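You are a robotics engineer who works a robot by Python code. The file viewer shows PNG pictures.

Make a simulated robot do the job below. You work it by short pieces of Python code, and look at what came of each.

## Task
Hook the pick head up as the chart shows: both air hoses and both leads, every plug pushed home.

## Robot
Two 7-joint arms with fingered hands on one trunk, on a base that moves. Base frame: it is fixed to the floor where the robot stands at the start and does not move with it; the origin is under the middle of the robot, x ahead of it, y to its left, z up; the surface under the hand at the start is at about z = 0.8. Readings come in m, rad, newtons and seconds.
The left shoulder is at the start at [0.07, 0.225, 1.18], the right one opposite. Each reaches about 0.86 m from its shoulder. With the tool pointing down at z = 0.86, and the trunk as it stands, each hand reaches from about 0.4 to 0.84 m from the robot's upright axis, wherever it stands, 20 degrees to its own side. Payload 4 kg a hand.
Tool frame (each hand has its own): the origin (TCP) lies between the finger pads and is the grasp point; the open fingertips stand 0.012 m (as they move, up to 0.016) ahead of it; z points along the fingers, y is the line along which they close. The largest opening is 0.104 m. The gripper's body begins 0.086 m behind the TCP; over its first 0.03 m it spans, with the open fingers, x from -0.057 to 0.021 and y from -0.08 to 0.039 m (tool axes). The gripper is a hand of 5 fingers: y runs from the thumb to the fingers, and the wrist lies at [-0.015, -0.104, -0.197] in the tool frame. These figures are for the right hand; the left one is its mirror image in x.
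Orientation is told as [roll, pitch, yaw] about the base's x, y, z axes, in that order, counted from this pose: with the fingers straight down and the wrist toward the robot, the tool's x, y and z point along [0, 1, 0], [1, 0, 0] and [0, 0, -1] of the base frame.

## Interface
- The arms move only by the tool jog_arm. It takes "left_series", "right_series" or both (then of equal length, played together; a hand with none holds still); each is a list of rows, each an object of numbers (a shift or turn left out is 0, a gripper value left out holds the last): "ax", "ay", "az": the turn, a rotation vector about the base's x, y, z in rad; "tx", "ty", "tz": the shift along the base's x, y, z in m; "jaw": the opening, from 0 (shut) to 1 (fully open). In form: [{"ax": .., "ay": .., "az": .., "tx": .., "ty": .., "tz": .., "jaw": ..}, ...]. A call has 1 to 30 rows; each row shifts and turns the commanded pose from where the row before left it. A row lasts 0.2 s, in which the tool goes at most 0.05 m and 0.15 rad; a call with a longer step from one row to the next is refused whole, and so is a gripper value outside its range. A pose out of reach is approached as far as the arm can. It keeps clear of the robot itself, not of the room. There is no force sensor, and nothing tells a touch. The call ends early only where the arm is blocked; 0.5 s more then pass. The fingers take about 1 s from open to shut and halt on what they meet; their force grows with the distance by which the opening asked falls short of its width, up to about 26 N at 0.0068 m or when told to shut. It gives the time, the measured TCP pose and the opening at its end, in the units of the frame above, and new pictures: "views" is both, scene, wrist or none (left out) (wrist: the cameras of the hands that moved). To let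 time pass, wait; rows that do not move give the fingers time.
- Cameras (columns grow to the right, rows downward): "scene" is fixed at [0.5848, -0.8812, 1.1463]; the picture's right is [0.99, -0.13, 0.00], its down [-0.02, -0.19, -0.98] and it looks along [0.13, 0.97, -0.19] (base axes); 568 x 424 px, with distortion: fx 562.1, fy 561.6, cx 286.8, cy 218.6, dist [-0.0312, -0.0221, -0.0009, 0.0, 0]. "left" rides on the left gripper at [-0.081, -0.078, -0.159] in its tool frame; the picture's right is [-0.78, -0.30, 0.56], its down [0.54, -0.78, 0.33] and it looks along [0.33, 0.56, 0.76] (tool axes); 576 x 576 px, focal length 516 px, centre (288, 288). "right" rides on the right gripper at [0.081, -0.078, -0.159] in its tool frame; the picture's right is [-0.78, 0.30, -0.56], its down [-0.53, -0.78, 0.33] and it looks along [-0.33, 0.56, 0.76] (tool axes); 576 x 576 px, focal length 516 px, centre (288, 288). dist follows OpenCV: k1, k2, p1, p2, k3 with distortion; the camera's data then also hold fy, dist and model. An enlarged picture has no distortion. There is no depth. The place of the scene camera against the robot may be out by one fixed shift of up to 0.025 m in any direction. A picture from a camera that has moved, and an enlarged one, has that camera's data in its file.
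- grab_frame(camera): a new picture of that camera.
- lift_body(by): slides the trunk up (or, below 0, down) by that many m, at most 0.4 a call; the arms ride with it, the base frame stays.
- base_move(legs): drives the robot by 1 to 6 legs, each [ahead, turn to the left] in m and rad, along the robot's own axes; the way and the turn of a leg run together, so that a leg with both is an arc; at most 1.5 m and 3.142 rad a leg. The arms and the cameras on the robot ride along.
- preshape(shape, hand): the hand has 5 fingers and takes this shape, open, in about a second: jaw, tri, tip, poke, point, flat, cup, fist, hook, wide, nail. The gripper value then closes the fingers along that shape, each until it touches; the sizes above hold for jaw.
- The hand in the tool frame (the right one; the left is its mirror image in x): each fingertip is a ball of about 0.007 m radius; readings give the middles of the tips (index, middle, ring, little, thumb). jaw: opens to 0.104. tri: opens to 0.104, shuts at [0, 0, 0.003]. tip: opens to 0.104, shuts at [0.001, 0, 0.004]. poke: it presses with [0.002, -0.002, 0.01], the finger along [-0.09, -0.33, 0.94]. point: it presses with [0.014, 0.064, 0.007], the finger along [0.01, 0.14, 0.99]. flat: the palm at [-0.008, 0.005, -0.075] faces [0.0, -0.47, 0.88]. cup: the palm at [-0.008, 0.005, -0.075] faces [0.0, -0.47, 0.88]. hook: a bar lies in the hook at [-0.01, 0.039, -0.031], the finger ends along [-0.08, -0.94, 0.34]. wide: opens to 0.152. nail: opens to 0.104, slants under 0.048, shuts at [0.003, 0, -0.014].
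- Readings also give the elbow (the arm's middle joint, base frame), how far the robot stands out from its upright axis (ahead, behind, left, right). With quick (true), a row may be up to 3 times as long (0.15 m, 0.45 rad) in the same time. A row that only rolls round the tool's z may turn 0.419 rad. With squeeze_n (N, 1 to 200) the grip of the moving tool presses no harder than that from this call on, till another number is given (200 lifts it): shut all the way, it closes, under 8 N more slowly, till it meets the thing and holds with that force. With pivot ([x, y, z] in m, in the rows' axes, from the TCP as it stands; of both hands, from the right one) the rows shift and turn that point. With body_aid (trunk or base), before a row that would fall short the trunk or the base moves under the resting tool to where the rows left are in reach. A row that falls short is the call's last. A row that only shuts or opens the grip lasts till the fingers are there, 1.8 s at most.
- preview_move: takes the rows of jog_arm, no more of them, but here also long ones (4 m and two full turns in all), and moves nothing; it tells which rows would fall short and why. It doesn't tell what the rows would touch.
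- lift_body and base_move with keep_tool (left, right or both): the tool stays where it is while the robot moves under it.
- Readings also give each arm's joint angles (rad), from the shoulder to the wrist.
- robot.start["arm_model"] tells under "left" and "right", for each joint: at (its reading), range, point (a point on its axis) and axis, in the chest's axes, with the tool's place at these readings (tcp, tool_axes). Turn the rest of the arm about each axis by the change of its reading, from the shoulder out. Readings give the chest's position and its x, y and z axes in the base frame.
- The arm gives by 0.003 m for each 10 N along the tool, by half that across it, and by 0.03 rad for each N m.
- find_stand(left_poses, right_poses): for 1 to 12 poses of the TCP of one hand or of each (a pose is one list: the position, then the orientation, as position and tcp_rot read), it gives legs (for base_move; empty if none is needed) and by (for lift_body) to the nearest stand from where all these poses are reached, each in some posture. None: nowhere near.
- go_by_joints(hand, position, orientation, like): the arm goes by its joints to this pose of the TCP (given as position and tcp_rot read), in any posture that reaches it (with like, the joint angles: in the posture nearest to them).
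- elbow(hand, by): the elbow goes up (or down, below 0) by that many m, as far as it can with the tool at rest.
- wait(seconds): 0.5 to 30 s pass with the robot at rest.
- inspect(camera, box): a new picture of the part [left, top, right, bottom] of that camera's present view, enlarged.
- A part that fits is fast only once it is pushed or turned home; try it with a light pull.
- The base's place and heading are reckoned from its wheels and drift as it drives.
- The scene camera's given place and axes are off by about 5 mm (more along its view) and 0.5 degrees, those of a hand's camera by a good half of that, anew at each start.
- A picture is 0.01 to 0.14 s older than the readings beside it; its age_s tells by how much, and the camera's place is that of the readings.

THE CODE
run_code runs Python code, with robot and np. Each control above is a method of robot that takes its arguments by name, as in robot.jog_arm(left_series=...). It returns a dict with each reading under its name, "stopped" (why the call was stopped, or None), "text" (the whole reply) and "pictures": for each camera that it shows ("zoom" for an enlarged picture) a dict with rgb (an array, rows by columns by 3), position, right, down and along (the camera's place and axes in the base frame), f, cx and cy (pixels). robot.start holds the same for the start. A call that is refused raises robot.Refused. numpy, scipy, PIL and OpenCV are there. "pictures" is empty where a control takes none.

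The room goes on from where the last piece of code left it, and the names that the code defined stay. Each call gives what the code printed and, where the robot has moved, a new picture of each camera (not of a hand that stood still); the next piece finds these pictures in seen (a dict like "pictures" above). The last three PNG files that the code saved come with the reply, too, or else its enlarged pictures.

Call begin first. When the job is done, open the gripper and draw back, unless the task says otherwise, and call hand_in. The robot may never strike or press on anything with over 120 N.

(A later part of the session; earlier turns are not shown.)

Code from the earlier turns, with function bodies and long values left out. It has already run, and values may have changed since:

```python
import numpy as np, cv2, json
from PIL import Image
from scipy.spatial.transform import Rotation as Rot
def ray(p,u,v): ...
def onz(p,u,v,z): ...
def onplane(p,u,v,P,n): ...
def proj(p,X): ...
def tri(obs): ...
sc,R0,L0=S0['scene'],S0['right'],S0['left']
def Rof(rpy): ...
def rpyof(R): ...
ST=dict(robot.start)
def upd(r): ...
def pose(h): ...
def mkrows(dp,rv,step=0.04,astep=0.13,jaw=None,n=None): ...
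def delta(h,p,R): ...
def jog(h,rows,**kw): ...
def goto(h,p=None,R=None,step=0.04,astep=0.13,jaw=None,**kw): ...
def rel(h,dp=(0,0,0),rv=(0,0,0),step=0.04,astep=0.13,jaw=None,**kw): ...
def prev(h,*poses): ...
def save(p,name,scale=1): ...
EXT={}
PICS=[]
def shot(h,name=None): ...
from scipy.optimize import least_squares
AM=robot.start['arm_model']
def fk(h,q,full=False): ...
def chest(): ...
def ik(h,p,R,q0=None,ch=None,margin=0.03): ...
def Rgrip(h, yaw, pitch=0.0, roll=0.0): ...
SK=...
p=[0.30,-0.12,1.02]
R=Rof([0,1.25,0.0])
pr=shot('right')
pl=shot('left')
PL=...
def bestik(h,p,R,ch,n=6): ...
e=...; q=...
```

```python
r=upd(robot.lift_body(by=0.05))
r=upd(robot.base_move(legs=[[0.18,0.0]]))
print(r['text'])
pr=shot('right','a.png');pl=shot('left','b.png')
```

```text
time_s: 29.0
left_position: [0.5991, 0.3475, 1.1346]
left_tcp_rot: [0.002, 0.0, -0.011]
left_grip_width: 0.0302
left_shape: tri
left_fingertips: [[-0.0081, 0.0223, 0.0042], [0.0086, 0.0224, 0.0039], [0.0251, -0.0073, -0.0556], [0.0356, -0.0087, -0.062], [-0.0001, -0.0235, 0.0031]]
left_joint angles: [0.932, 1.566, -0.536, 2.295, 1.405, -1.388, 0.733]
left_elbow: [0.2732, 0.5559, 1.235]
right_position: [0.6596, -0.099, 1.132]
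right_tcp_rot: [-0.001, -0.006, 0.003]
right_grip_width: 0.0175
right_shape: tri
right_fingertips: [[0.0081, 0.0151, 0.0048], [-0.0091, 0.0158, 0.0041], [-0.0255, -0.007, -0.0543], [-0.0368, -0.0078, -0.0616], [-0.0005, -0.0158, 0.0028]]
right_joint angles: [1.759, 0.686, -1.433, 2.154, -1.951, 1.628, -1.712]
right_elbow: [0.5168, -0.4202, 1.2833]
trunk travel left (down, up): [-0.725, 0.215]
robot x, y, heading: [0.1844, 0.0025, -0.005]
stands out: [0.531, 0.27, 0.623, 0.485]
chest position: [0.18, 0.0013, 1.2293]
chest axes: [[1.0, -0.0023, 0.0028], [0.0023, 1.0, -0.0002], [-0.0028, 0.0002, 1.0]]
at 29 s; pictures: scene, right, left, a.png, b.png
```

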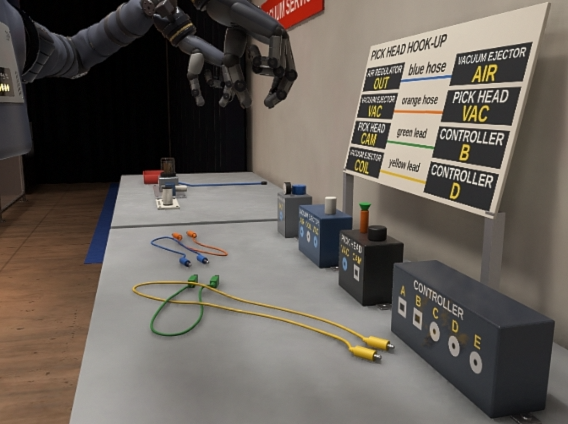

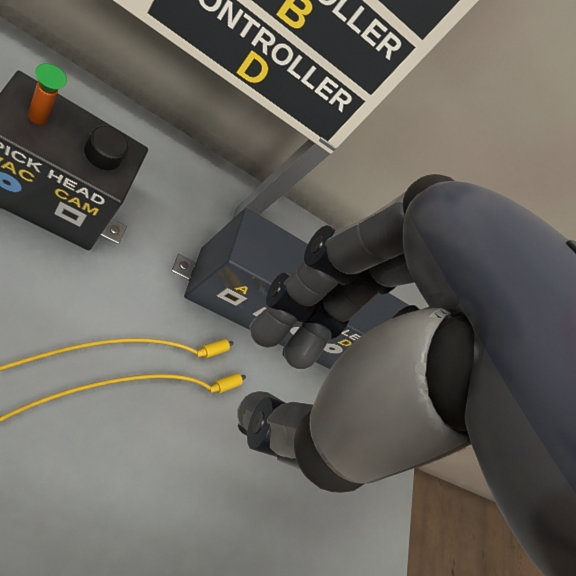

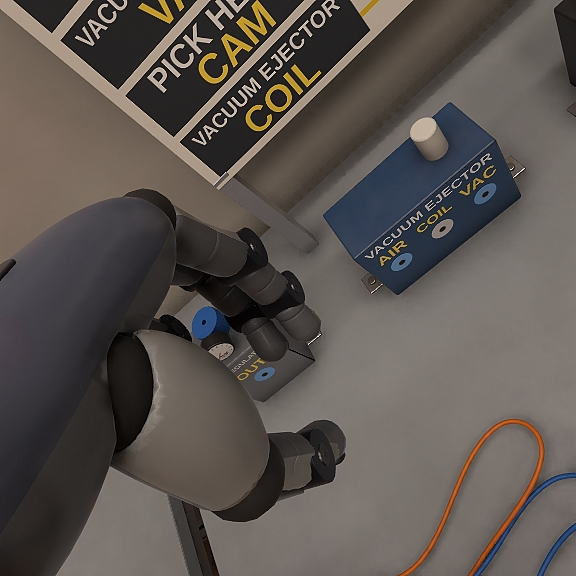

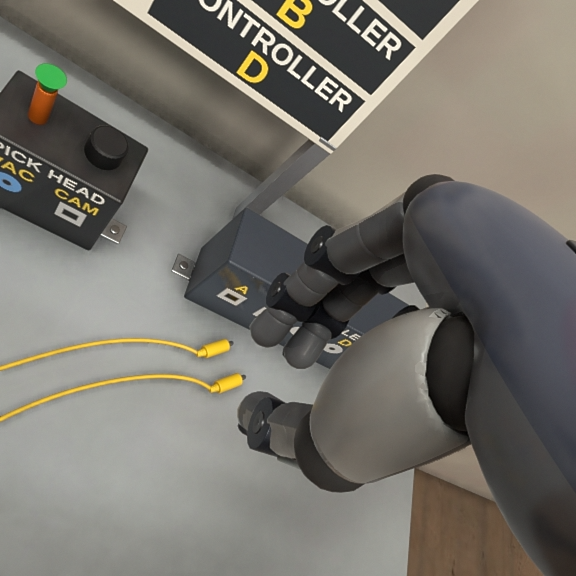

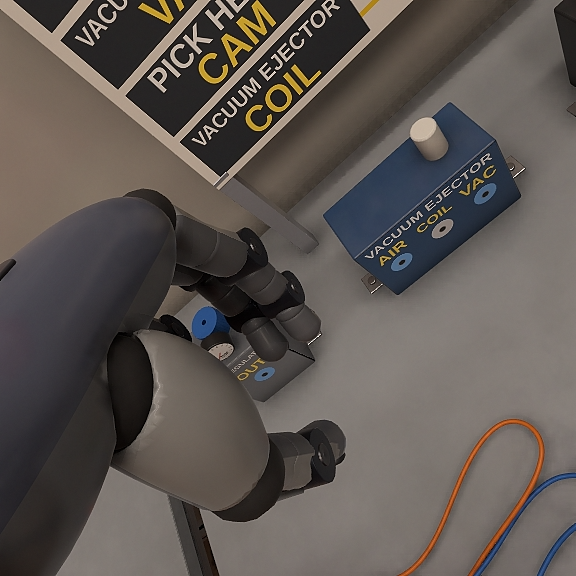

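```python
for p in PICS:
    if p['cam']!='scene':
        P,R=p['tcp'];E=R.T@np.c_[p['right'],p['down'],p['along']]
        print(p['i'],p['cam'],R.T@(p['position']-P),Rot.from_matrix(E@EXT[p['cam']][1].T).as_rotvec())
N0=len(PICS)-2
def sheet(ps,name,cols=3,s=1.0):
    ims=[cv2.resize(p['rgb'] if isinstance(p,dict) else p,None,fx=s,fy=s,interpolation=cv2.INTER_AREA) for p in ps]
    H=max(i.shape[0] for i in ims);W=max(i.shape[1] for i in ims)
    rows=(len(ims)+cols-1)//cols
    o=np.zeros((H*rows,W*cols,3),np.uint8)
    for k,i in enumerate(ims): o[(k//cols)*H:(k//cols)*H+i.shape[0],(k%cols)*W:(k%cols)*W+i.shape[1]]=i
    Image.fromarray(o).save(name)
LV=[([0.58,0.38,0.98],[0,-0.3,0.0]),([0.60,0.52,0.97],[0,-0.3,0.0]),([0.62,0.50,0.98],[0,-0.2,-0.5]),([0.60,0.40,0.98],[0.3,-0.3,0.4]),([0.60,0.26,0.97],[0,-0.4,-0.3]),([0.62,0.2,0.97],[0,-0.4,0.0])]
RV=[([0.66,-0.28,0.98],[0,-0.3,0.0]),([0.66,-0.34,0.97],[0,-0.3,0.4]),([0.64,-0.25,0.98],[-0.3,-0.3,-0.4]),([0.62,-0.12,0.97],[0,-0.3,0.0]),([0.62,-0.08,0.97],[0,-0.4,0.5]),([0.60,-0.15,1.0],[0.2,-0.2,0.3])]
for h,V in (('left',LV),('right',RV)):
    print(h,prev(h,*[(p,Rof(r)) for p,r in V])['text'][:300])
```

```text
0 right [ 0.0798 -0.0785 -0.1602] [-0.0001  0.      0.    ]
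1 left [-0.0811 -0.0802 -0.1607] [ 0.     -0.      0.0001]
3 right [ 0.0803 -0.0787 -0.1579] [-0.0019 -0.005   0.0004]
4 left [-0.0807 -0.0796 -0.1584] [-0.0004  0.0007 -0.0009]
5 right [ 0.0797 -0.0772 -0.1577] [ 0.0017 -0.0034  0.0011]
6 left [-0.08   -0.08   -0.1603] [0.0024 0.0012 0.0011]
7 right [ 0.0814 -0.0769 -0.1597] [ 0.0008 -0.002   0.0006]
8 left [-0.0798 -0.0777 -0.1603] [ 0.0011 -0.0023 -0.0016]
9 right [ 0.079  -0.0776 -0.1585] [0.0023 0.0005 0.002 ]
10 left [-0.0795 -0.078  -0.1616] [ 0.0001 -0.0014 -0.0006]
left left hand would fall short: row 10, 11, 12, 13 (row 10: joint 4 at its end (1 is at the shoulder); short by 0.008 m and 0.052 rad; the last pose is in reach with the trunk moved by 0.05 m; with body_aid the robot looks for a place from which the rows are in reach)
left fingertips at the last pose, a
right right hand would fall short: row 10, 11, 12 (row 10: joint 3, 5 at its end (1 is at the shoulder); short by 0.009 m and 0.14 rad; another posture of the arm reaches the last pose; with body_aid the robot looks for a place from which the rows are in reach)
right fingertips at the last pose, as now be
at 29 s; pictures: scene
```

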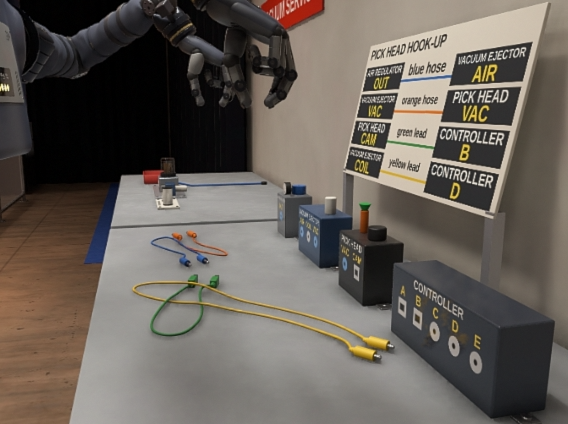

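```python
LV=[([0.60,0.38,1.0],[0,-0.3,0.0]),([0.60,0.54,0.97],[0,-0.3,0.0]),([0.63,0.50,0.98],[0,-0.2,-0.5]),([0.62,0.44,0.98],[0.3,-0.3,0.4]),([0.66,0.28,0.97],[0,-0.3,-0.3]),([0.66,0.2,0.98],[0,-0.3,0.0])]
RV=[([0.68,-0.28,0.98],[0,-0.3,0.0]),([0.68,-0.34,0.97],[0,-0.3,0.4]),([0.66,-0.25,0.98],[-0.3,-0.3,-0.4]),([0.66,-0.12,0.97],[0,-0.3,0.0]),([0.68,-0.10,0.97],[0,-0.2,0.5]),([0.64,-0.15,1.0],[0.2,-0.2,0.3])]
for h,V in (('left',LV),('right',RV)):
    print(h,prev(h,*[(p,Rof(r)) for p,r in V])['text'][:300])
goto('right',[0.66,-0.25,1.05],Rof([0,0,0]))
ps=[]
for p,r in LV:
    goto('left',p,Rof(r));ps.append(shot('left'))
goto('left',[0.62,0.42,1.05],Rof([0,0,0]))
sheet(ps,'a.png');print([p['i'] for p in ps])
ps=[]
for p,r in RV:
    goto('right',p,Rof(r));ps.append(shot('right'))
sheet(ps,'b.png');print([p['i'] for p in ps])
```

```text
left every row is in reach
left fingertips at the last pose, as now bent (base frame): [[0.687, 0.192, 0.982], [0.687, 0.208, 0.982], [0.641, 0.225, 1.03], [0.638, 0.236, 1.036], [0.642, 0.2, 0.97]]
right every row is in reach
right fingertips at the last pose, as now bent (base frame): [[0.654, -0.138, 1.0], [0.661, -0.153, 0.997], [0.637, -0.189, 1.046], [0.64, -0.202, 1.049], [0.628, -0.154, 0.993]]
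goto err [-0.0014  0.0027  0.0024] [-0.004 -0.007 -0.004]
goto err [ 0.0006 -0.0023 -0.0033] [ 0.0038 -0.003  -0.0048]
goto err [ 0.0007 -0.0001  0.0035] [0.002 0.004 0.005]
[11, 12, 13, 14, 15, 16]
goto err [-0.0029 -0.0009  0.0037] [ 0.0048  0.002  -0.0055]
goto err [ 0.0018  0.0017 -0.002 ] [-0.0087 -0.0017 -0.0038]
[17, 18, 19, 20, 21, 22]
at 51 s; pictures: scene, right, left, a.png, b.png
```

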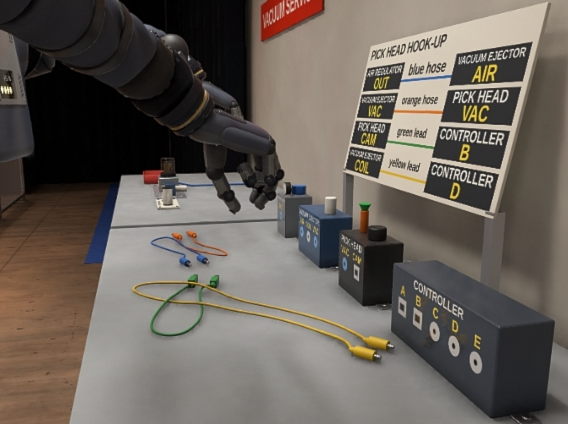

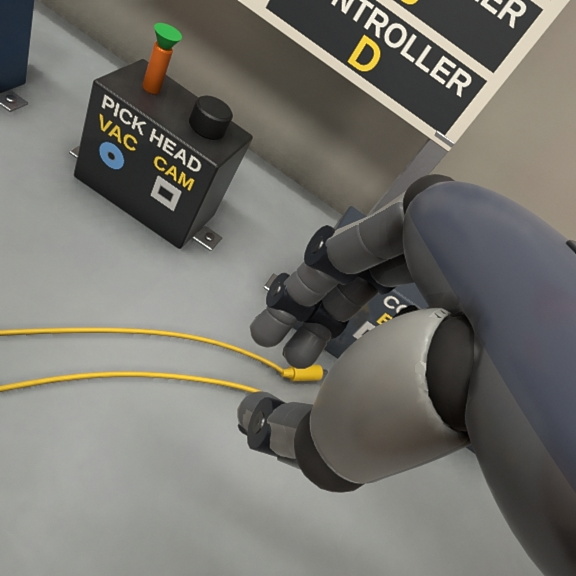

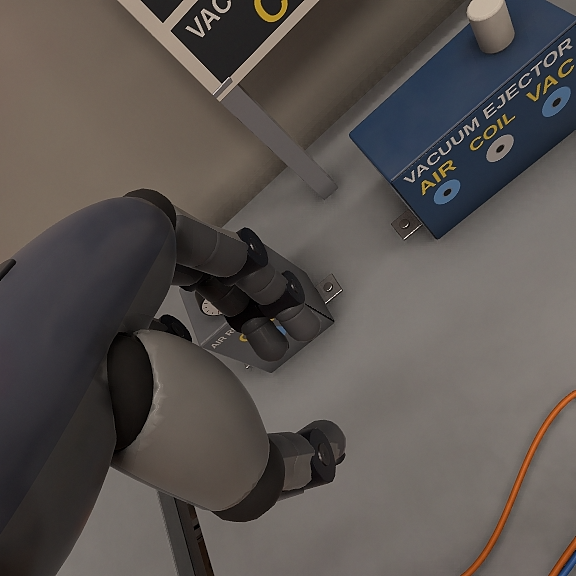

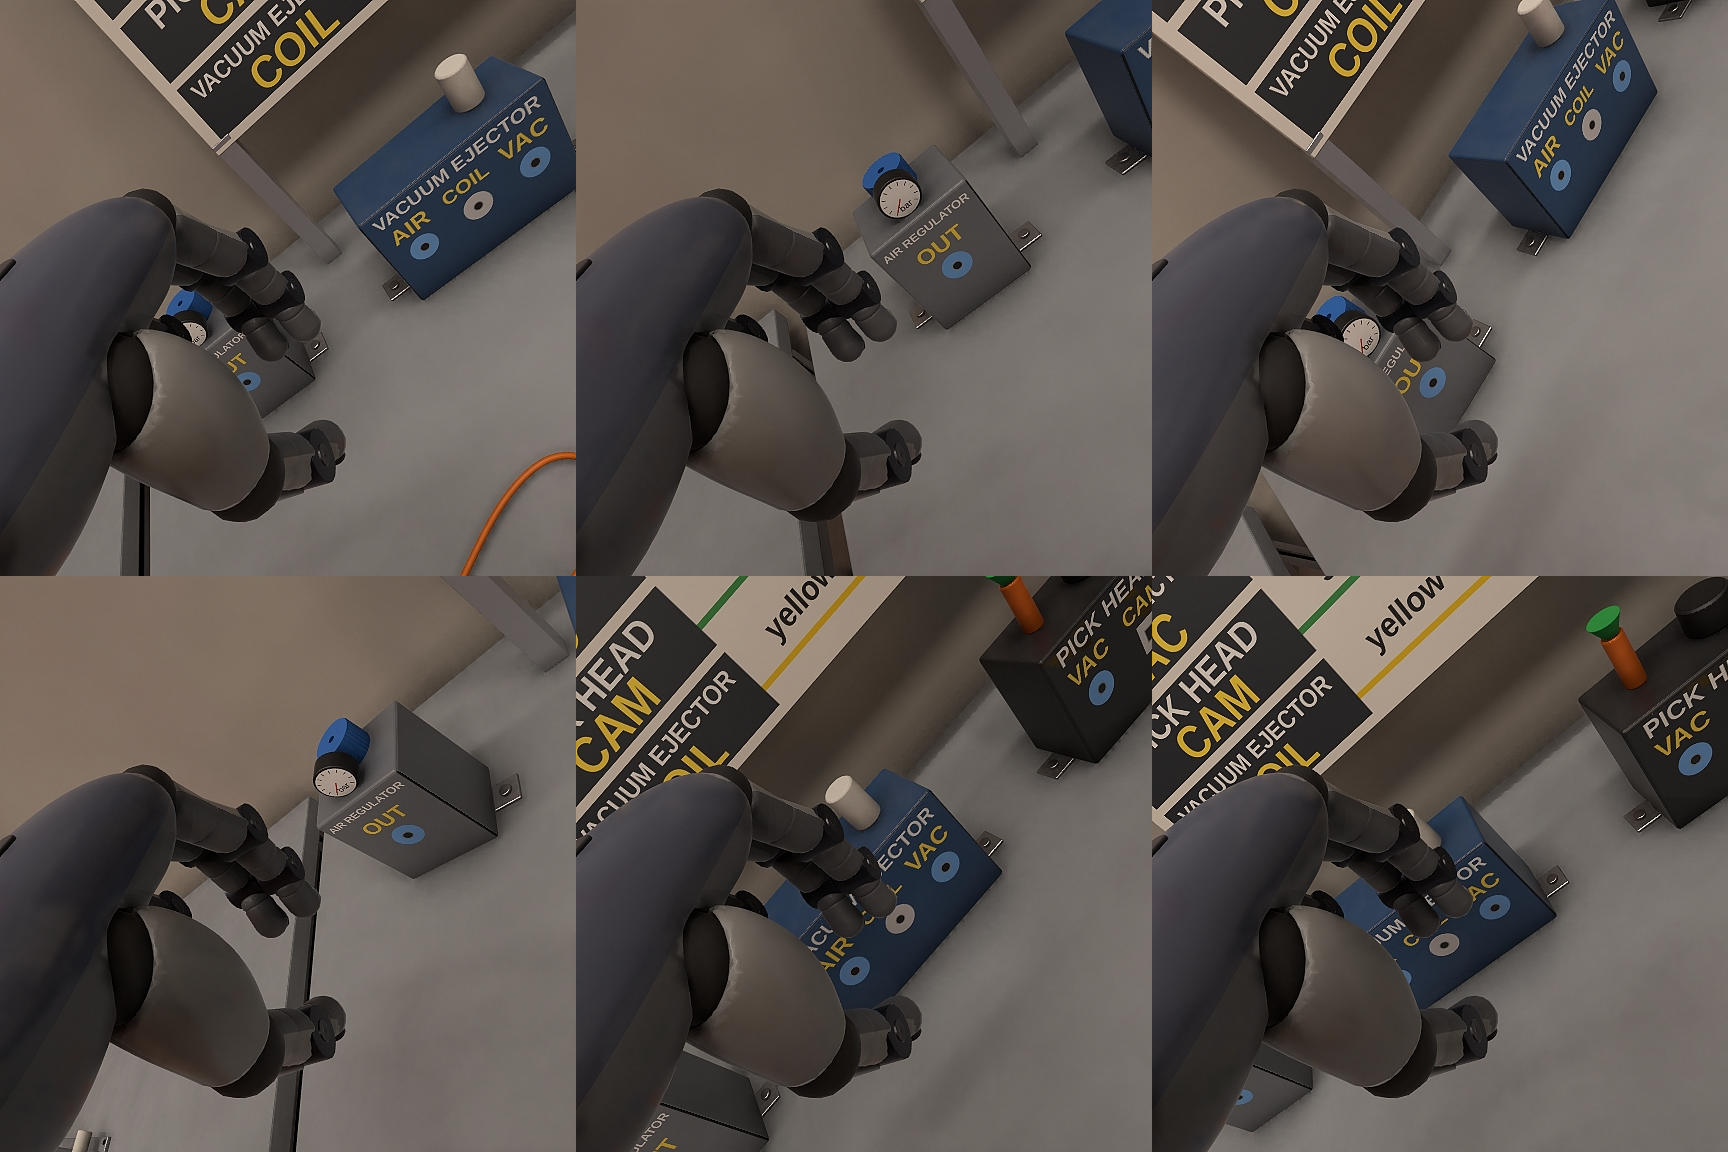

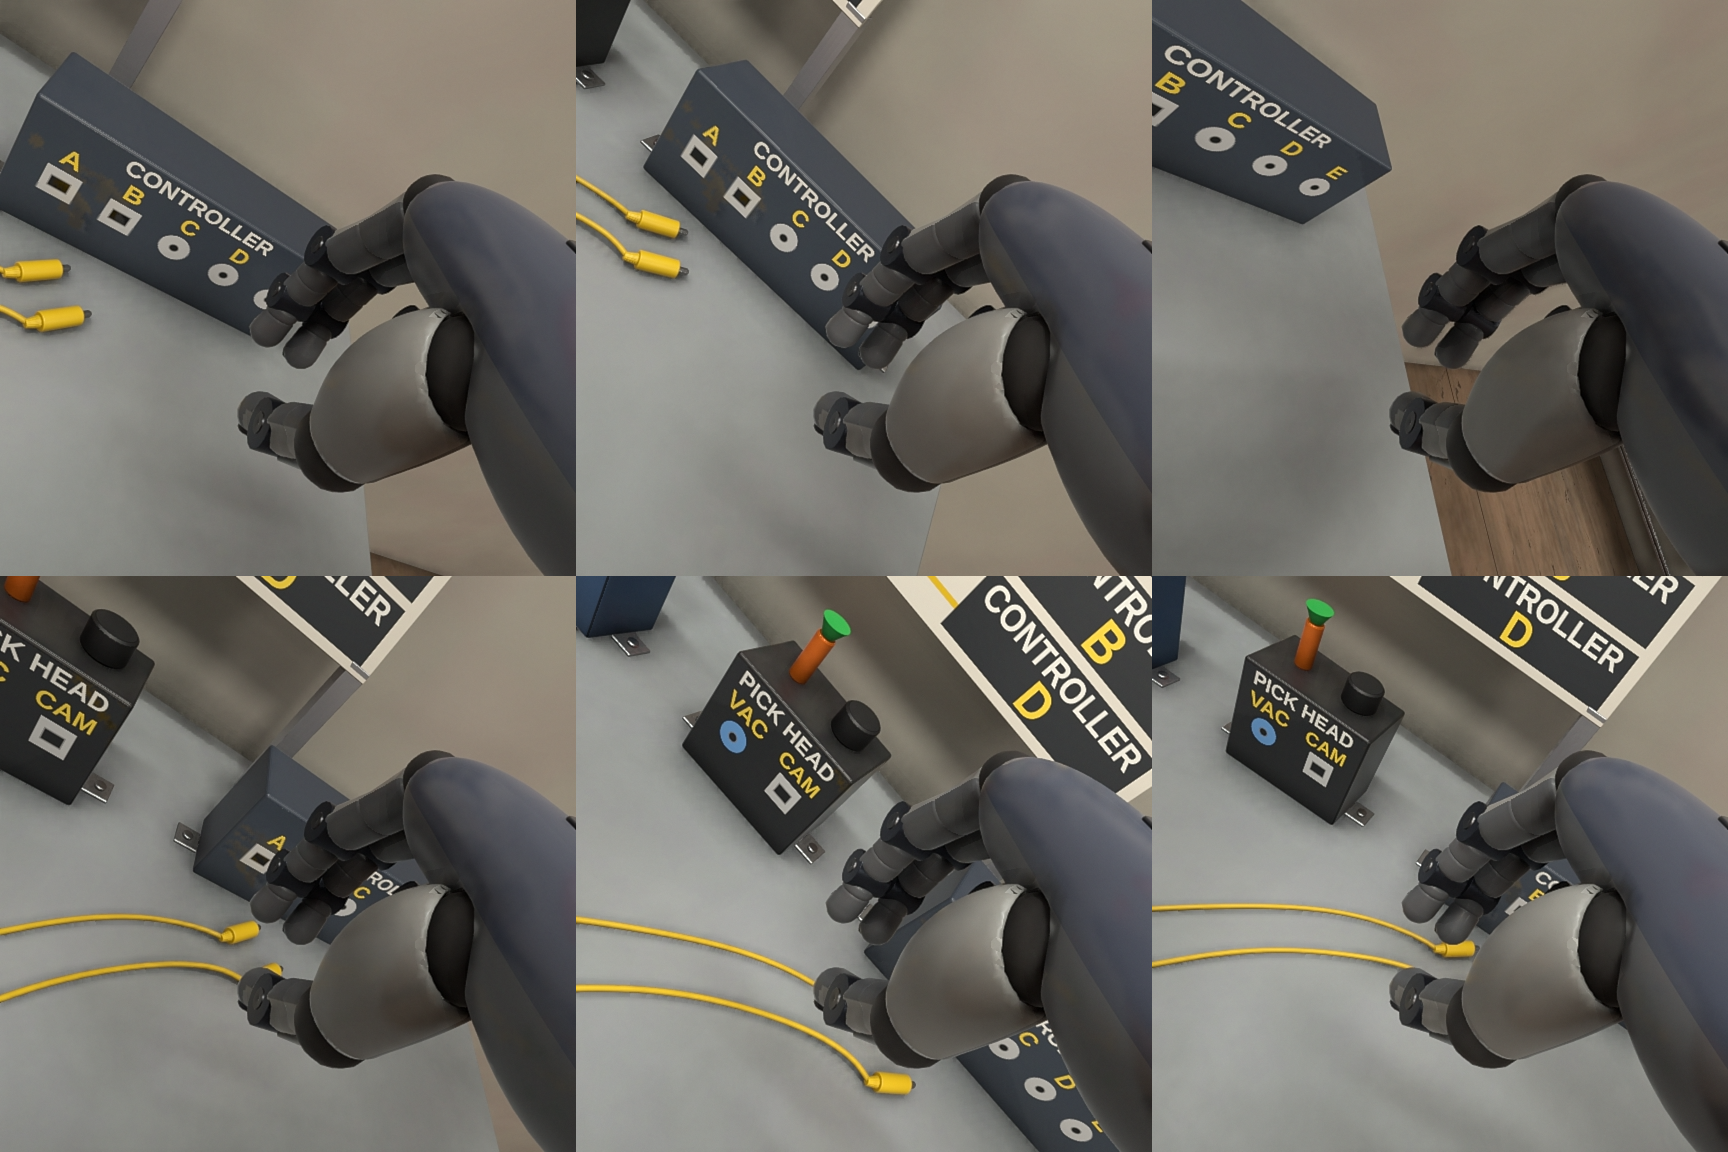

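```python
def holec(p,u,v,r=14):
    im=p['rgb'].astype(np.float32).max(2) if False else p['rgb'].astype(np.float32)[:,:,1]
    s=6;x0,y0=int(round(u))-r,int(round(v))-r
    pt=cv2.getRectSubPix(im,(2*r+1,2*r+1),(x0+r,y0+r))
    pt=cv2.resize(pt,None,fx=s,fy=s,interpolation=cv2.INTER_CUBIC)
    c=((np.array([u-x0,v-y0])+0.5)*s-0.5).astype(int)
    w=pt[c[1]-2*s:c[1]+2*s,c[0]-2*s:c[0]+2*s];iy,ix=np.unravel_index(w.argmin(),w.shape);c=c+np.array([ix,iy])-2*s
    lo=pt[c[1],c[0]];hi=np.percentile(pt,85)
    n,lab=cv2.connectedComponents((pt<(lo+hi)/2).astype(np.uint8),connectivity=4)
    m=lab==lab[c[1],c[0]];ys,xs=np.nonzero(m)
    if xs.min()==0 or ys.min()==0 or xs.max()==pt.shape[1]-1 or ys.max()==pt.shape[0]-1: return None
    return np.array([(xs.mean()+0.5)/s-0.5+x0,(ys.mean()+0.5)/s-0.5+y0]),m.sum()/s/s
cl={11:dict(AIR=(424,246),COIL=(478,206),VAC=(535,162),OUT=(247,381)),12:dict(OUT=(381,265)),13:dict(AIR=(408,175),COIL=(440,125),VAC=(470,76),OUT=(280,382)),
14:dict(OUT=(408,258)),15:dict(AIR=(278,395),COIL=(324,343),VAC=(369,291),PV=(525,112)),16:dict(COIL=(292,368),VAC=(343,331),PV=(543,183),OUT=(92,521)),
17:dict(A=(59,184),B=(119,217),C=(173,247),D=(223,274)),18:dict(A=(123,156),B=(166,197),C=(208,238),D=(248,277)),19:dict(C=(63,139),D=(117,165),E=(162,187)),
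20:dict(CAM=(53,162)),21:dict(PV=(157,160),CAM=(207,217),C=(427,472),D=(464,513),E=(500,554)),22:dict(PV=(111,155),CAM=(166,193)),
9:dict(CAM=(71,213),A=(232,297)),10:dict(AIR=(402,262),COIL=(442,229),VAC=(485,194),OUT=(264,374))}
OBS=[]
for i,d in cl.items():
    for n,(u,v) in d.items():
        r=holec(PICS[i],u,v)
        if r is None or np.linalg.norm(r[0]-(u,v))>3: print('bad',i,n,r);continue
        OBS.append((i,n,r[0]))
names=sorted(set(o[1] for o in OBS))
X0={}
for n in names:
    X0[n],e=tri([(PICS[i],*uv) for i,m,uv in OBS if m==n]);print(n,X0[n],e*1000)
def camfix(p,c):
    q=dict(p);Rc=np.c_[p['right'],p['down'],p['along']]
    q['position']=p['position']+Rc@c[:3];Rn=Rc@Rot.from_rotvec(c[3:6]).as_matrix()
    q['right'],q['down'],q['along']=Rn.T;return q
def bundle(OBS,X0,perpic=False,off=0.0):
    names=sorted(set(o[1] for o in OBS));pics=sorted(set(o[0] for o in OBS))
    def un(x):
        return {'left':x[:6],'right':x[6:12]},{n:x[12+3*k:15+3*k] for k,n in enumerate(names)},x[12+3*len(names):].reshape(-1,6)
    def f(x):
        C,X,D=un(x);res=[]
        Q={i:camfix(PICS[i],C[PICS[i]['cam']]+(D[k] if perpic else 0)) for k,i in enumerate(pics)}
        for i,n,uv in OBS: res.append((proj(Q[i],X[n])-uv-off)/0.3)
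        res=list(np.concatenate(res))
        res+=list(x[:12]/np.tile([.003]*3+[.005]*3,2))
        if perpic: res+=list((D/np.array([.0007]*3+[.002]*3)).ravel())
        return np.array(res)
    x0=np.r_[np.zeros(12),np.concatenate([X0[n] for n in names]),np.zeros(6*len(pics) if perpic else 0)]
    s=least_squares(f,x0,x_scale=0.001)
    cov=np.linalg.inv(s.jac.T@s.jac)
    return un(s.x),s.fun[:2*len(OBS)].reshape(-1,2)*0.3,un(np.sqrt(np.diag(cov)))
for pp in (False,True):
    (C,X,D),res,sd=bundle(OBS,X0,pp)
    print('rms',res.std(),C,sd[0]);print(X)
    if not pp: print([(o[0],o[1],r.round(1)) for o,r in zip(OBS,res)])
```

```text
bad 16 OUT (array([ 87.8903, 521.2596]), np.float64(14.027777777777779))
A [ 0.8548 -0.1571  0.8507] [0.9257 0.4637 1.3668]
AIR [0.7927 0.3354 0.8499] [0.8449 1.6755 0.1649 0.9279]
B [ 0.8602 -0.2021  0.8513] [0.1064 0.1064]
C [ 0.8667 -0.2466  0.8504] [0.1198 0.1817 0.8631 0.7091]
CAM [0.8325 0.0133 0.8528] [1.5348 0.4714 1.4685 0.2925]
COIL [0.7981 0.286  0.8506] [0.6041 1.8859 0.5183 0.8129 0.9068]
D [ 0.8723 -0.2913  0.8501] [0.0492 0.0773 0.8356 0.8206]
E [ 0.8952 -0.3507  0.8355] [0.3416 0.3416]
OUT [0.7697 0.5242 0.8502] [1.083  0.8298 1.1347 0.6451 1.2203]
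PV [0.8231 0.0672 0.853 ] [1.5338 0.5706 1.7932 0.3016]
VAC [0.8039 0.2364 0.8506] [0.604  1.9622 0.4281 0.8063 0.9205]
rms 0.37968626301272124 {'left': array([-0.005 ,  0.0001, -0.0003, -0.0066,  0.0052, -0.0043]), 'right': array([-0.0049,  0.0035,  0.0007,  0.0092,  0.0094, -0.0033])} {'left': array([0.0008, 0.0008, 0.0005, 0.0012, 0.0012, 0.0007]), 'right': array([0.0009, 0.0008, 0.0004, 0.0015, 0.0016, 0.0007])}
{'A': array([ 0.8555, -0.1568,  0.849 ]), 'AIR': array([0.7919, 0.3391, 0.8506]), 'B': array([ 0.8593, -0.2016,  0.8505]), 'C': array([ 0.8664, -0.2459,  0.8495]), 'CAM': array([0.8328, 0.014 , 0.8512]), 'COIL': array([0.7975, 0.2896, 0.8512]), 'D': array([ 0.8723, -0.2905,  0.8494]), 'E': array([ 0.8855, -0.3414,  0.8434]), 'OUT': array([0.7675, 0.5274, 0.8512]), 'PV': array([0.8256, 0.0692, 0.8506]), 'VAC': array([0.8037, 0.24  , 0.8512])}
[(11, 'AIR', array([0.2, 0.5])), (11, 'COIL', array([0.1, 0.8])), (11, 'VAC', array([0.1, 1. ])), (11, 'OUT', array([-0. ,  0.4])), (12, 'OUT', array([-0.5, -0.4])), (13, 'AIR', array([-0.3, -0.3])), (13, 'COIL', array([-0.2, -0.6])), (13, 'VAC', array([-0.3, -0.8])), (13, 'OUT', array([0.4, 0.2])), (14, 'OUT', array([ 0.1, -0.4])), (15, 'AIR', array([-0.1,  0. ])), (15, 'COIL', array([-0.4,  0.3])), (15, 'VAC', array([-0.3,  0.2])), (15, 'PV', array([-0.2,  0.1])), (16, 'COIL', array([ 0.3, -0.7])), (16, 'VAC', array([ 0.4, -0.7])), (16, 'PV', array([ 0.2, -0.2])), (17, 'A', array([-0.6, -0.6])), (17, 'B', array([-0.,  0.])), (17, 'C', array([-0.3, -0.1])), (17, 'D', array([-0.1,  0. ])), (18, 'A', array([0.4, 0.5])), (18, 'B', array([ 0., -0.])), (18, 'C', array([0.1, 0.1])), (18, 'D', array([0.1, 0. ])), (19, 'C', array([ 0.1, -0.1])), (19, 'D', array([0.2, 0.1])), (19, 'E', array([-0.,  0.])), (20, 'CAM', array([-0.1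,  1.1])), (21, 'PV', array([-0.6,  0. ])), (21, 'CAM', array([ 0.1, -0.5])), (21, 'C', array([-0.1,  0.1])), (21, 'D', array([-0.1, -0.3])), (21, 'E', array([ 0., -0.])), (22, 'PV', array([ 0.5, -0.3])), (22, 'CAM', array([ 0.8, -0.9])), (9, 'CAM', array([-0.6,  0. ])), (9, 'A', array([0.2, 0.5])), (10, 'AIR', array([ 0.1, -0.2])), (10, 'COIL', array([0.1, 0.3])), (10, 'VAC', array([0. , 0.4])), (10, 'OUT', array([0.2, 0.1]))]
rms 0.0389885272552748 {'left': array([-0.0018, -0.0001, -0.0007, -0.0014, -0.0002, -0.0039]), 'right': array([ 0.0004,  0.0028, -0.0001,  0.0033,  0.0021, -0.0027])} {'left': array([0.002 , 0.002 , 0.0016, 0.0034, 0.0034, 0.0027]), 'right': array([0.002 , 0.0017, 0.0014, 0.0032, 0.0036, 0.0029])}
{'A': array([ 0.8549, -0.1589,  0.8499]), 'AIR': array([0.7921, 0.3369, 0.8518]), 'B': array([ 0.8608, -0.2036,  0.8498]), 'C': array([ 0.8666, -0.2483,  0.8496]), 'CAM': array([0.8332, 0.0116, 0.8513]), 'COIL': array([0.7982, 0.2874, 0.8519]), 'D': array([ 0.8723, -0.2931,  0.8494]), 'E': array([ 0.8795, -0.3393,  0.848 ]), 'OUT': array([0.7688, 0.5252, 0.8518]), 'PV': array([0.8263, 0.0671, 0.8512]), 'VAC': array([0.8043, 0.2378, 0.8519])}
at 51 s; pictures: none, as the robot has not moved
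```

```python
CAL={k:v.copy() for k,v in C.items()};CAL['scene']=np.zeros(6);SX={k:v.copy() for k,v in X.items()}
print((D*1000).round(1))
YAW=0.126;NA=np.array([np.cos(YAW),np.sin(YAW),0]);NL=np.array([-np.sin(YAW),np.cos(YAW),0]);UP=np.array([0,0,1.])
def cf(p): return camfix(p,CAL[p['cam']])
def projN(p,X):
    d=np.asarray(X,float)-p['position'];w=d@p['along']
    x,y=d@p['right']/w,d@p['down']/w
    if 'dist' in p:
        k=p['dist'];r2=x*x+y*y;s=1+k[0]*r2+k[1]*r2*r2
        x,y=x*s+2*k[2]*x*y,y*s+k[2]*(r2+2*y*y)
    return np.stack([p['cx']+p['f']*x,p['cy']+p.get('fy',p['f'])*y],-1)
def ortho(p,O,ex,ey,w,h,res=0.0002,grid=0.01):
    # picture of the plane through O; ex to the right, ey up; O in the middle
    nx,ny=int(w/res),int(h/res)
    a=(np.arange(nx)-nx/2)*res;b=-(np.arange(ny)-ny/2)*res
    X=np.array(O)+a[None,:,None]*np.array(ex)+b[:,None,None]*np.array(ey)
    uv=projN(p,X).astype(np.float32)
    im=cv2.remap(p['rgb'],uv[...,0],uv[...,1],cv2.INTER_CUBIC)
    if grid:
        ov=im.copy()
        for k in range(-60,61):
            c=(255,0,255) if k==0 else (0,255,255)
            x=int(round(nx/2+k*grid/res));y=int(round(ny/2+k*grid/res))
            cv2.line(ov,(x,0),(x,ny),c,1);cv2.line(ov,(0,y),(nx,y),c,1)
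        im=cv2.addWeighted(ov,0.3,im,0.7,0)
    return im
sheet([ortho(cf(PICS[11]),SX['COIL'],-NL,UP,0.16,0.12),ortho(cf(PICS[17]),SX['B'],-NL,UP,0.16,0.12),ortho(cf(PICS[21]),SX['CAM'],-NL,UP,0.16,0.12),ortho(cf(PICS[12]),SX['OUT'],-NL,UP,0.16,0.12)],'a.png',cols=2)
goto('right',[0.66,-0.25,1.05],Rof([0,0,0]))
R=Rgrip('left',-1.15,0.1);print(rpyof(R))
print(prev('left',([0.55,0.33,0.93],R))['text'])
```

```text
[[ 0.3 -0.1 -0.2  0.7  1.1 -0.1]
 [ 0.3  0.3  0.  -1.1  1.2  0.3]
 [ 0.2  0.2 -0.  -0.7  0.5  0.4]
 [-0.2 -0.2  0.   0.6 -0.5 -0.1]
 [-0.3 -0.1 -0.   0.5 -1.1 -1. ]
 [ 0.  -0.1 -0.   0.3  0.1 -0.1]
 [-0.3  0.  -0.1  0.  -0.8  0.2]
 [ 0.2 -0.1  0.1  0.3  0.5 -0.3]
 [-0.  -0.1 -0.3  0.4 -0.3 -0.1]
 [-0.2  0.1  0.1 -0.4 -0.5 -0.1]
 [-0.   0.1 -0.  -0.2  0.  -0.1]
 [-0.   0.5  0.1 -1.5  0.1 -0.7]
 [-0.3  0.1  0.2  0.2 -1.2  0.1]
 [ 0.3 -0.4  0.   1.3  1.1  0.6]]
[-0.1     0.      0.4208]
left hand would fall short: row 2 (row 2: joint 4 at its end (1 is at the shoulder); short by 0.006 m and 0.017 rad; the last pose is in reach with the trunk moved by 0.05 m; with body_aid the robot looks for a place from which the rows are in reach)
left fingertips at the last pose, as now bent (base frame): [[0.576, 0.331, 0.928], [0.569, 0.345, 0.927], [0.533, 0.354, 0.984], [0.527, 0.364, 0.99], [0.53, 0.319, 0.929]]
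at 52 s; pictures: scene, right, a.png
```

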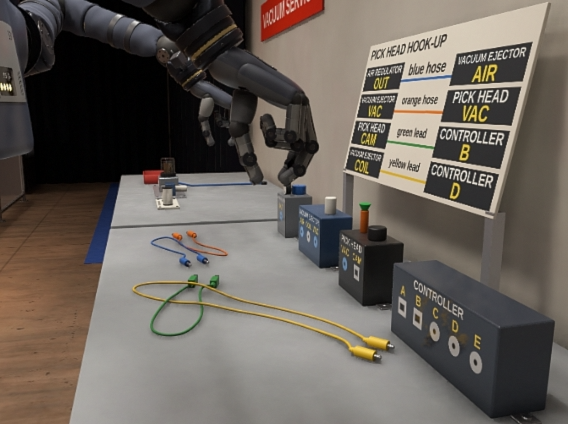

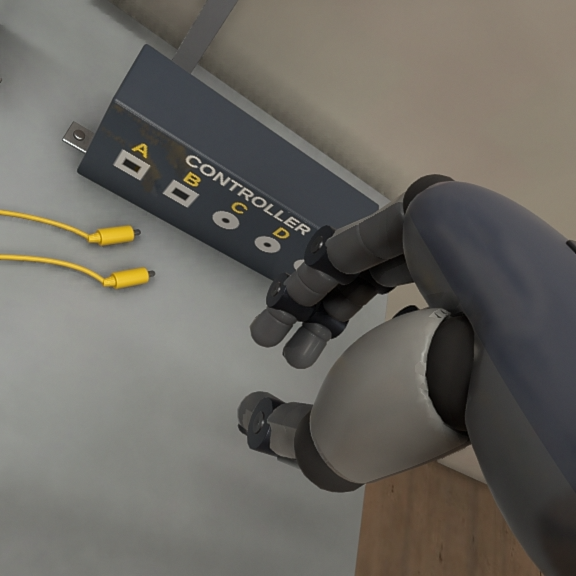

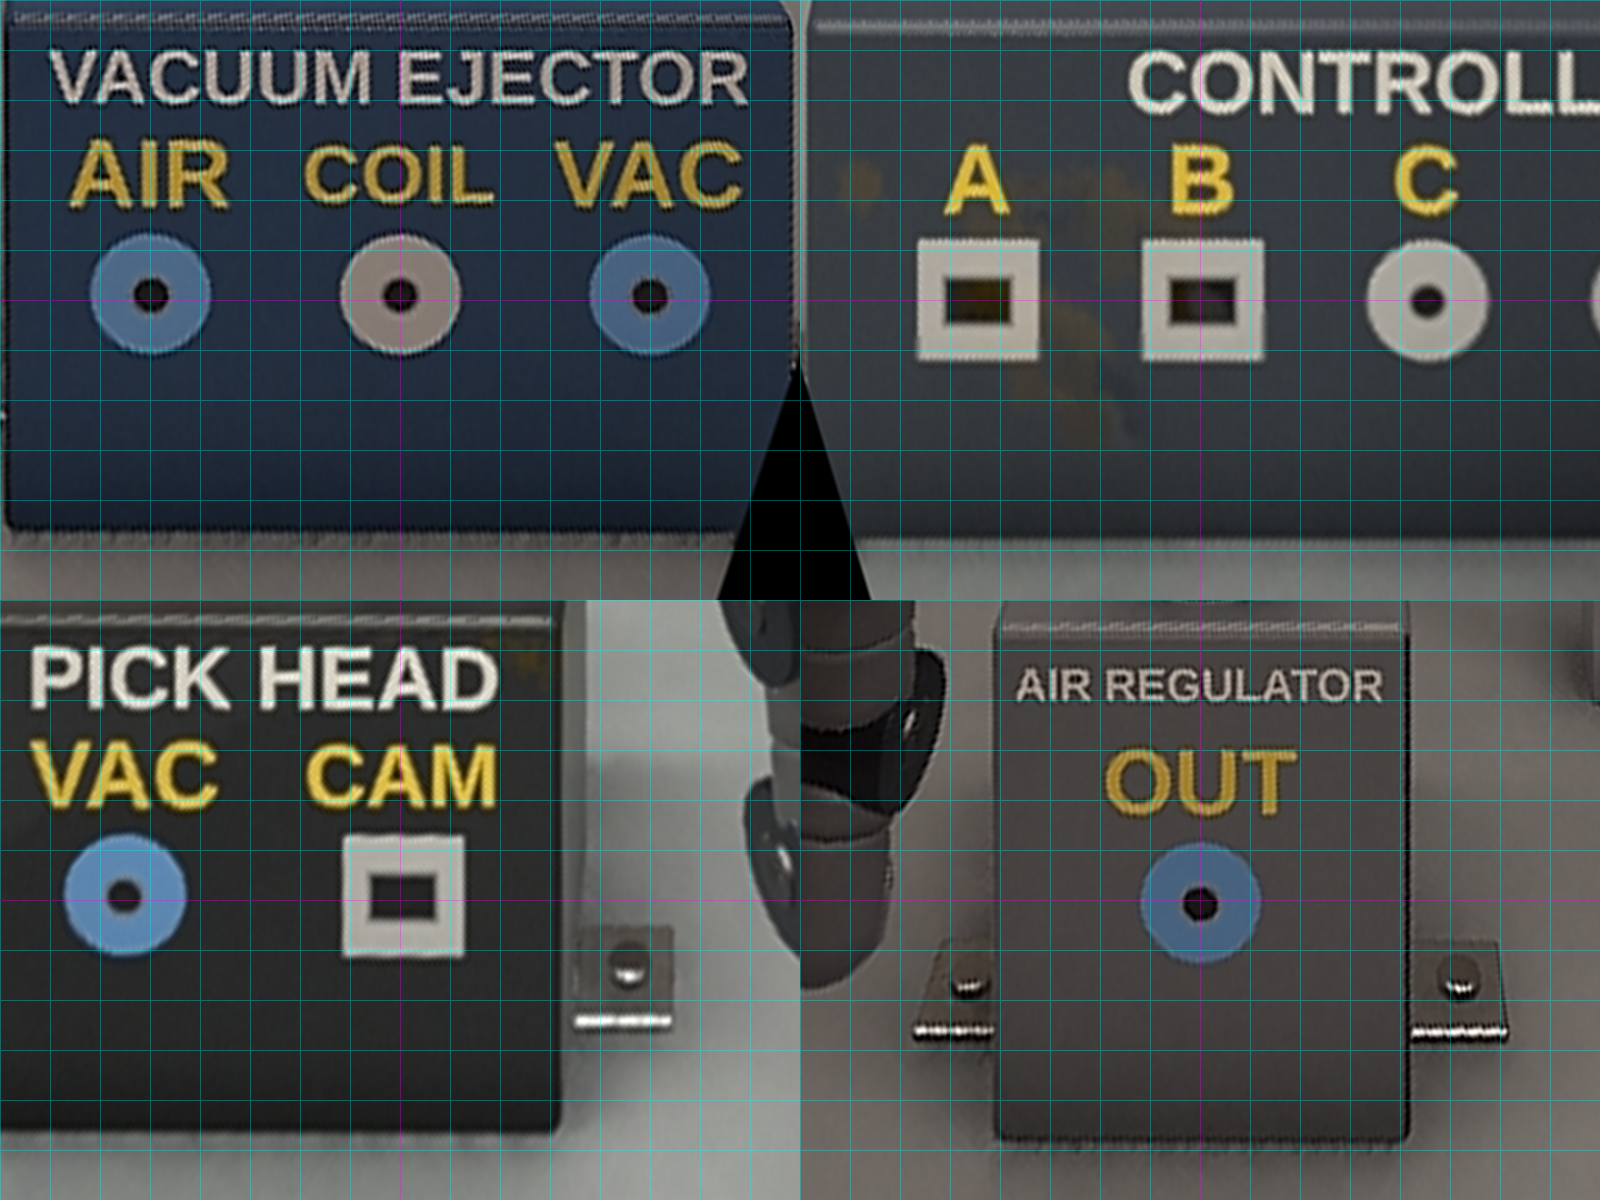

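```python
upd(robot.lift_body(by=0.04))
R=Rgrip('left',-1.15,0.1)
goto('left',[0.55,0.34,0.93],R,jaw=0.35)
p1=shot('left')
goto('left',[0.53,0.31,0.88],R)
p2=shot('left')
sheet([p1,p2],'a.png',cols=2)
sheet([ortho(cf(p),[0.55,0.28,0.811],[0,-1,0],[1,0,0],0.14,0.12) for p in (p1,p2)],'b.png',cols=2)
print(ST['left_joint angles'])
```

```text
[0.127, 1.382, -0.944, 2.414, 0.098, -1.185, 1.805]
at 56 s; pictures: scene, right, left, a.png, b.png
```

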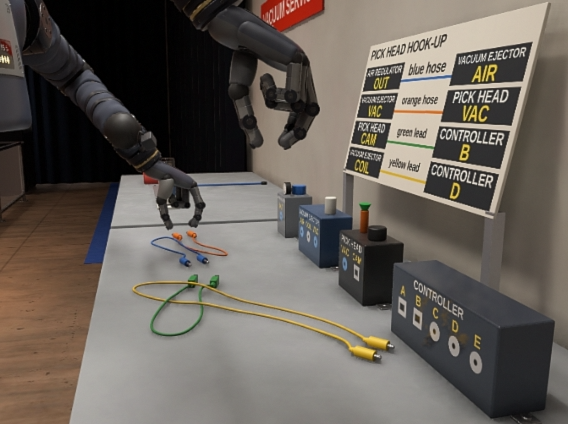

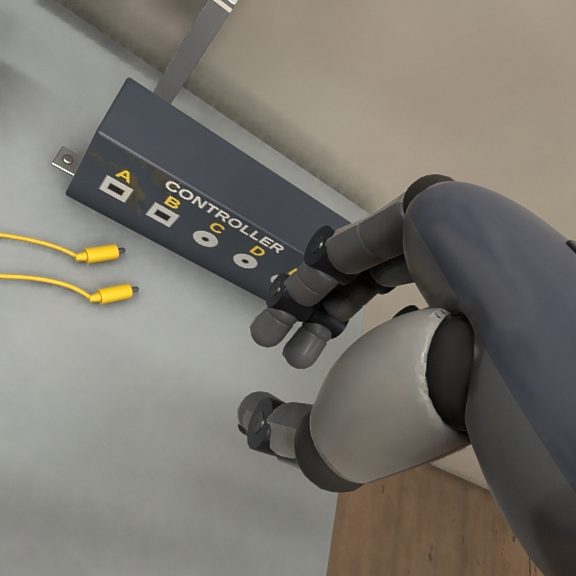

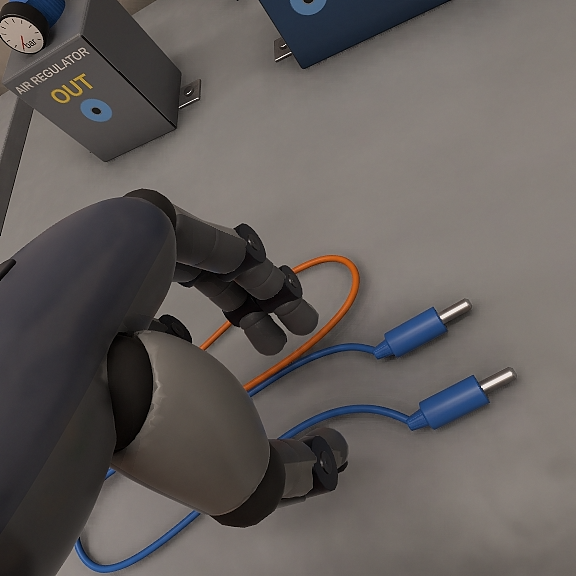

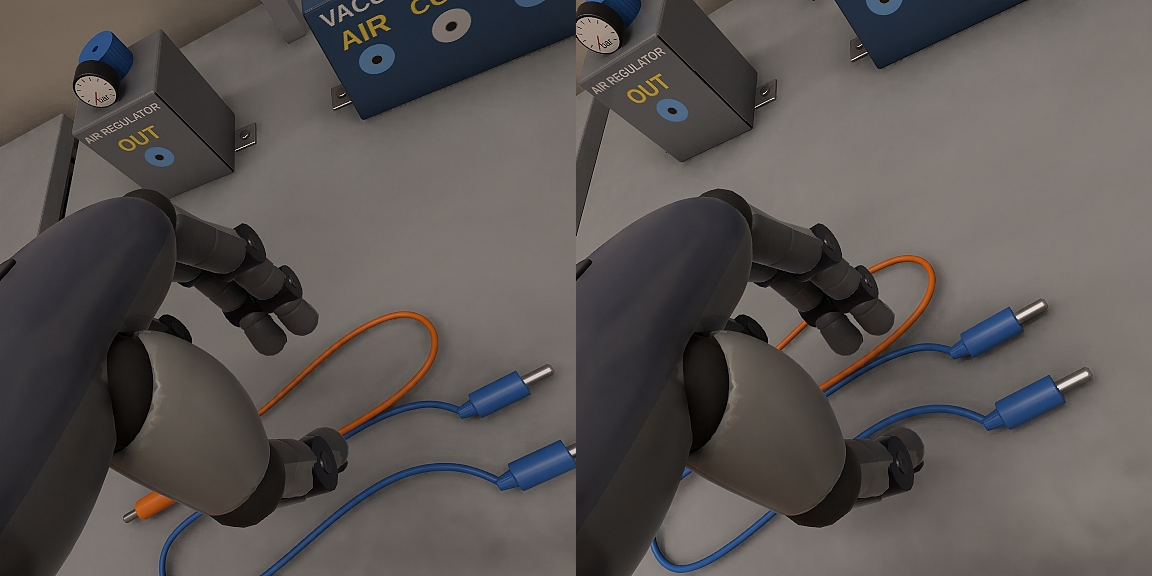

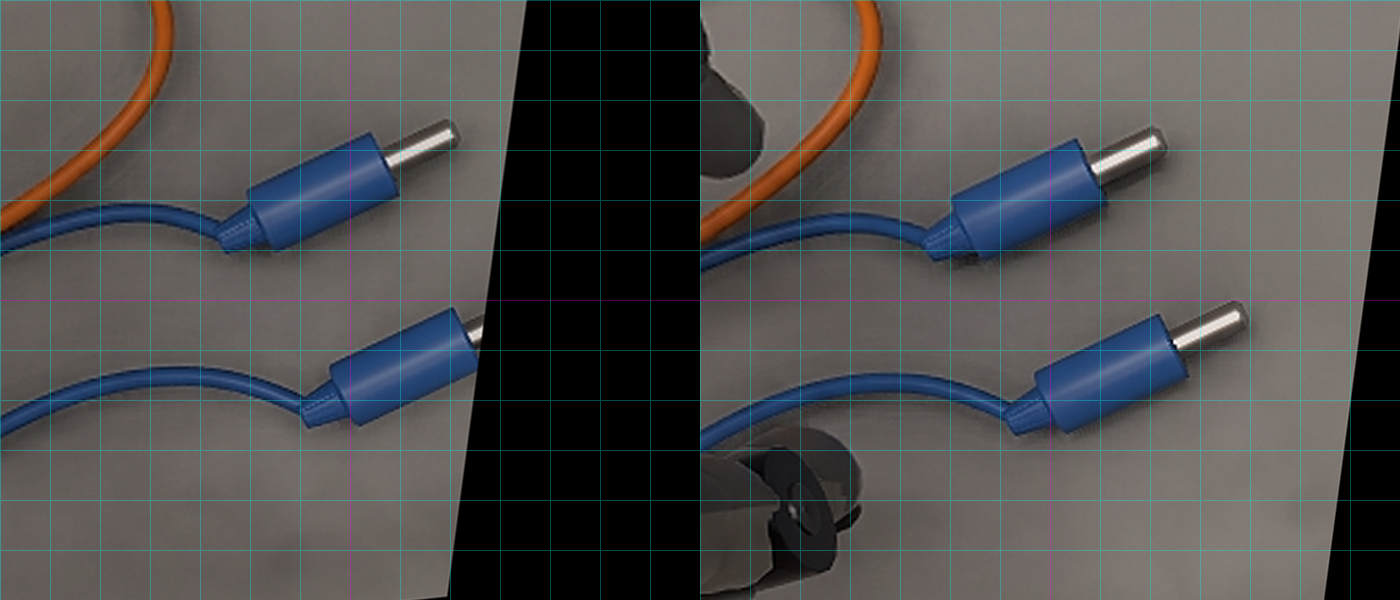

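```python
from scipy import ndimage as ndi
def score(rgb,col):
    f=cv2.GaussianBlur(rgb.astype(np.float32),(0,0),0.7);r,g,b=f[...,0],f[...,1],f[...,2];s=r+g+b+30
    return {'blue':(b-r)/s,'orange':(r-b)/s,'yellow':((r+g)/2-b)/s,'green':(g-(r+b)/2)/s}[col]
def axdir(yaw,pit): return np.array([np.cos(yaw)*np.cos(pit),np.sin(yaw)*np.cos(pit),np.sin(pit)])
def cylcont(p,F,a,r,s0,s1,ns=14,na=15):
    # silhouette samples of a cylinder from F+s0*a (rear) to F+s1*a (front): sides, front arc, rear arc
    v=p['position']-F;v=v-(v@a)*a;d=np.linalg.norm(v);v/=d;n=np.cross(a,v)
    c=r/d;sn=np.sqrt(1-c*c)
    ss=np.linspace(s0,s1,ns+2)[1:-1,None]
    side=np.r_[F+ss*a+r*(sn*n+c*v),F+ss*a+r*(-sn*n+c*v)]
    th=np.linspace(0,np.pi,na+2)[1:-1,None]
    def arc(s,sg):
        C=F+s*a;sees=np.sign((p['position']-C)@a*sg)
        return C+r*(np.cos(th)*n-sees*np.sin(th)*v)
    return side,arc(s1,1),arc(s0,-1)
def sdfmap(p,col,thr):
    sc_=score(p['rgb'],col);k=3 if p['f']<1000 else 1
    if k>1: sc_=cv2.resize(sc_,None,fx=k,fy=k,interpolation=cv2.INTER_LINEAR)
    m=(sc_>thr).astype(np.uint8)
    d=(ndi.distance_transform_edt(1-m)-ndi.distance_transform_edt(m));d=d-0.5*np.sign(d)
    return ndi.gaussian_filter(d,1.0)/k,k
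def samp(sd,uv):
    d,k=sd;return ndi.map_coordinates(d,[(uv[:,1]+.5)*k-.5,(uv[:,0]+.5)*k-.5],order=1,mode='nearest')
THR=dict(blue=0.09,orange=0.25,yellow=0.17,green=0.11)
def fitplug(ps,col,F0,yaw0,pit0=0,r=0.007,L=0.027,fixz=None,free=False,scales=(0.001,0.0004,0.00015)):
    sds=[sdfmap(p,col,THR[col]) for p in ps]
    def f(x,sc):
        F=x[:3];a=axdir(x[3],x[4]);res=[]
        for p,sd in zip(ps,sds):
            s,fa,ra=cylcont(p,F,a,x[5],-x[6],0)
            P=np.r_[s,fa,ra[:3],ra[-3:]]
            e=samp(sd,projN(p,P))*((F-p['position'])@p['along'])/p['f']/sc
            res.append(np.sign(e)*np.sqrt(e*e/(1+e*e))*3)
        ex=[(x[5]-r)/(0.002 if free else 1e-5),(x[6]-L)/(0.005 if free else 1e-5)]
        if fixz is not None: ex+=[(x[2]-fixz)/1e-5,x[4]/1e-3]
        return np.r_[np.concatenate(res),ex]
    x=np.r_[F0,yaw0,pit0,r,L]
    for sc in scales:
        s=least_squares(f,x,args=(sc,),x_scale=[.001]*3+[.05,.05,.001,.001],diff_step=None,jac=lambda x,sc:np.array([(f(x+h,sc)-f(x-h,sc))/(2*h.sum()) for h in np.diag([2e-5]*3+[1e-3]*2+[2e-5]*2)]).T);x=s.x
    return x,np.mean(np.abs(s.fun)<2.1)
def drawplug(p,F,a,r=0.007,L=0.027,rp=0.003,Lp=0.015,im=None,c=(255,255,0)):
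    im=p['rgb'].copy() if im is None else im
    for P in cylcont(p,F,a,r,-L,0,20,20)+cylcont(p,F,a,rp,0,Lp,12,10)[:2]:
        for u,v in projN(p,P): cv2.circle(im,(int(round(u)),int(round(v))),1,c,-1)
    return im
def crop(p,X,half=0.03,out=500):
    u,v=proj(p,X);h=half*p['f']/((np.array(X)-p['position'])@p['along']);k=out/(2*h)
    M=np.array([[k,0,out/2-k*u],[0,k,out/2-k*v]])
    q=dict(p);q['rgb']=cv2.warpAffine(p['rgb'],M,(out,out),flags=cv2.INTER_CUBIC)
    q['f']=p['f']*k;q['cx']=k*p['cx']+M[0,2];q['cy']=k*p['cy']+M[1,2]
    if 'fy' in p:q['fy']=p['fy']*k
    return q
q1,q2=cf(p1),cf(p2)
xb1,g=fitplug([q1,q2],'blue',[0.576,0.272,0.809],-1.15,free=True);print(xb1,g)
xb2,g=fitplug([q1,q2],'blue',[0.541,0.256,0.809],-1.15,free=True);print(xb2,g)
sheet([drawplug(crop(q,x[:3]),x[:3],axdir(*x[3:5]),x[5],x[6]) for x in (xb1,xb2) for q in (q1,q2)],'a.png',cols=4,s=0.8)
```

```text
[ 0.58    0.2739  0.7999 -1.1245 -0.0248  0.0072  0.0282] 0.78
[ 0.544   0.2569  0.7988 -1.1246 -0.0319  0.0072  0.0284] 0.8
at 56 s; pictures: a.png
```

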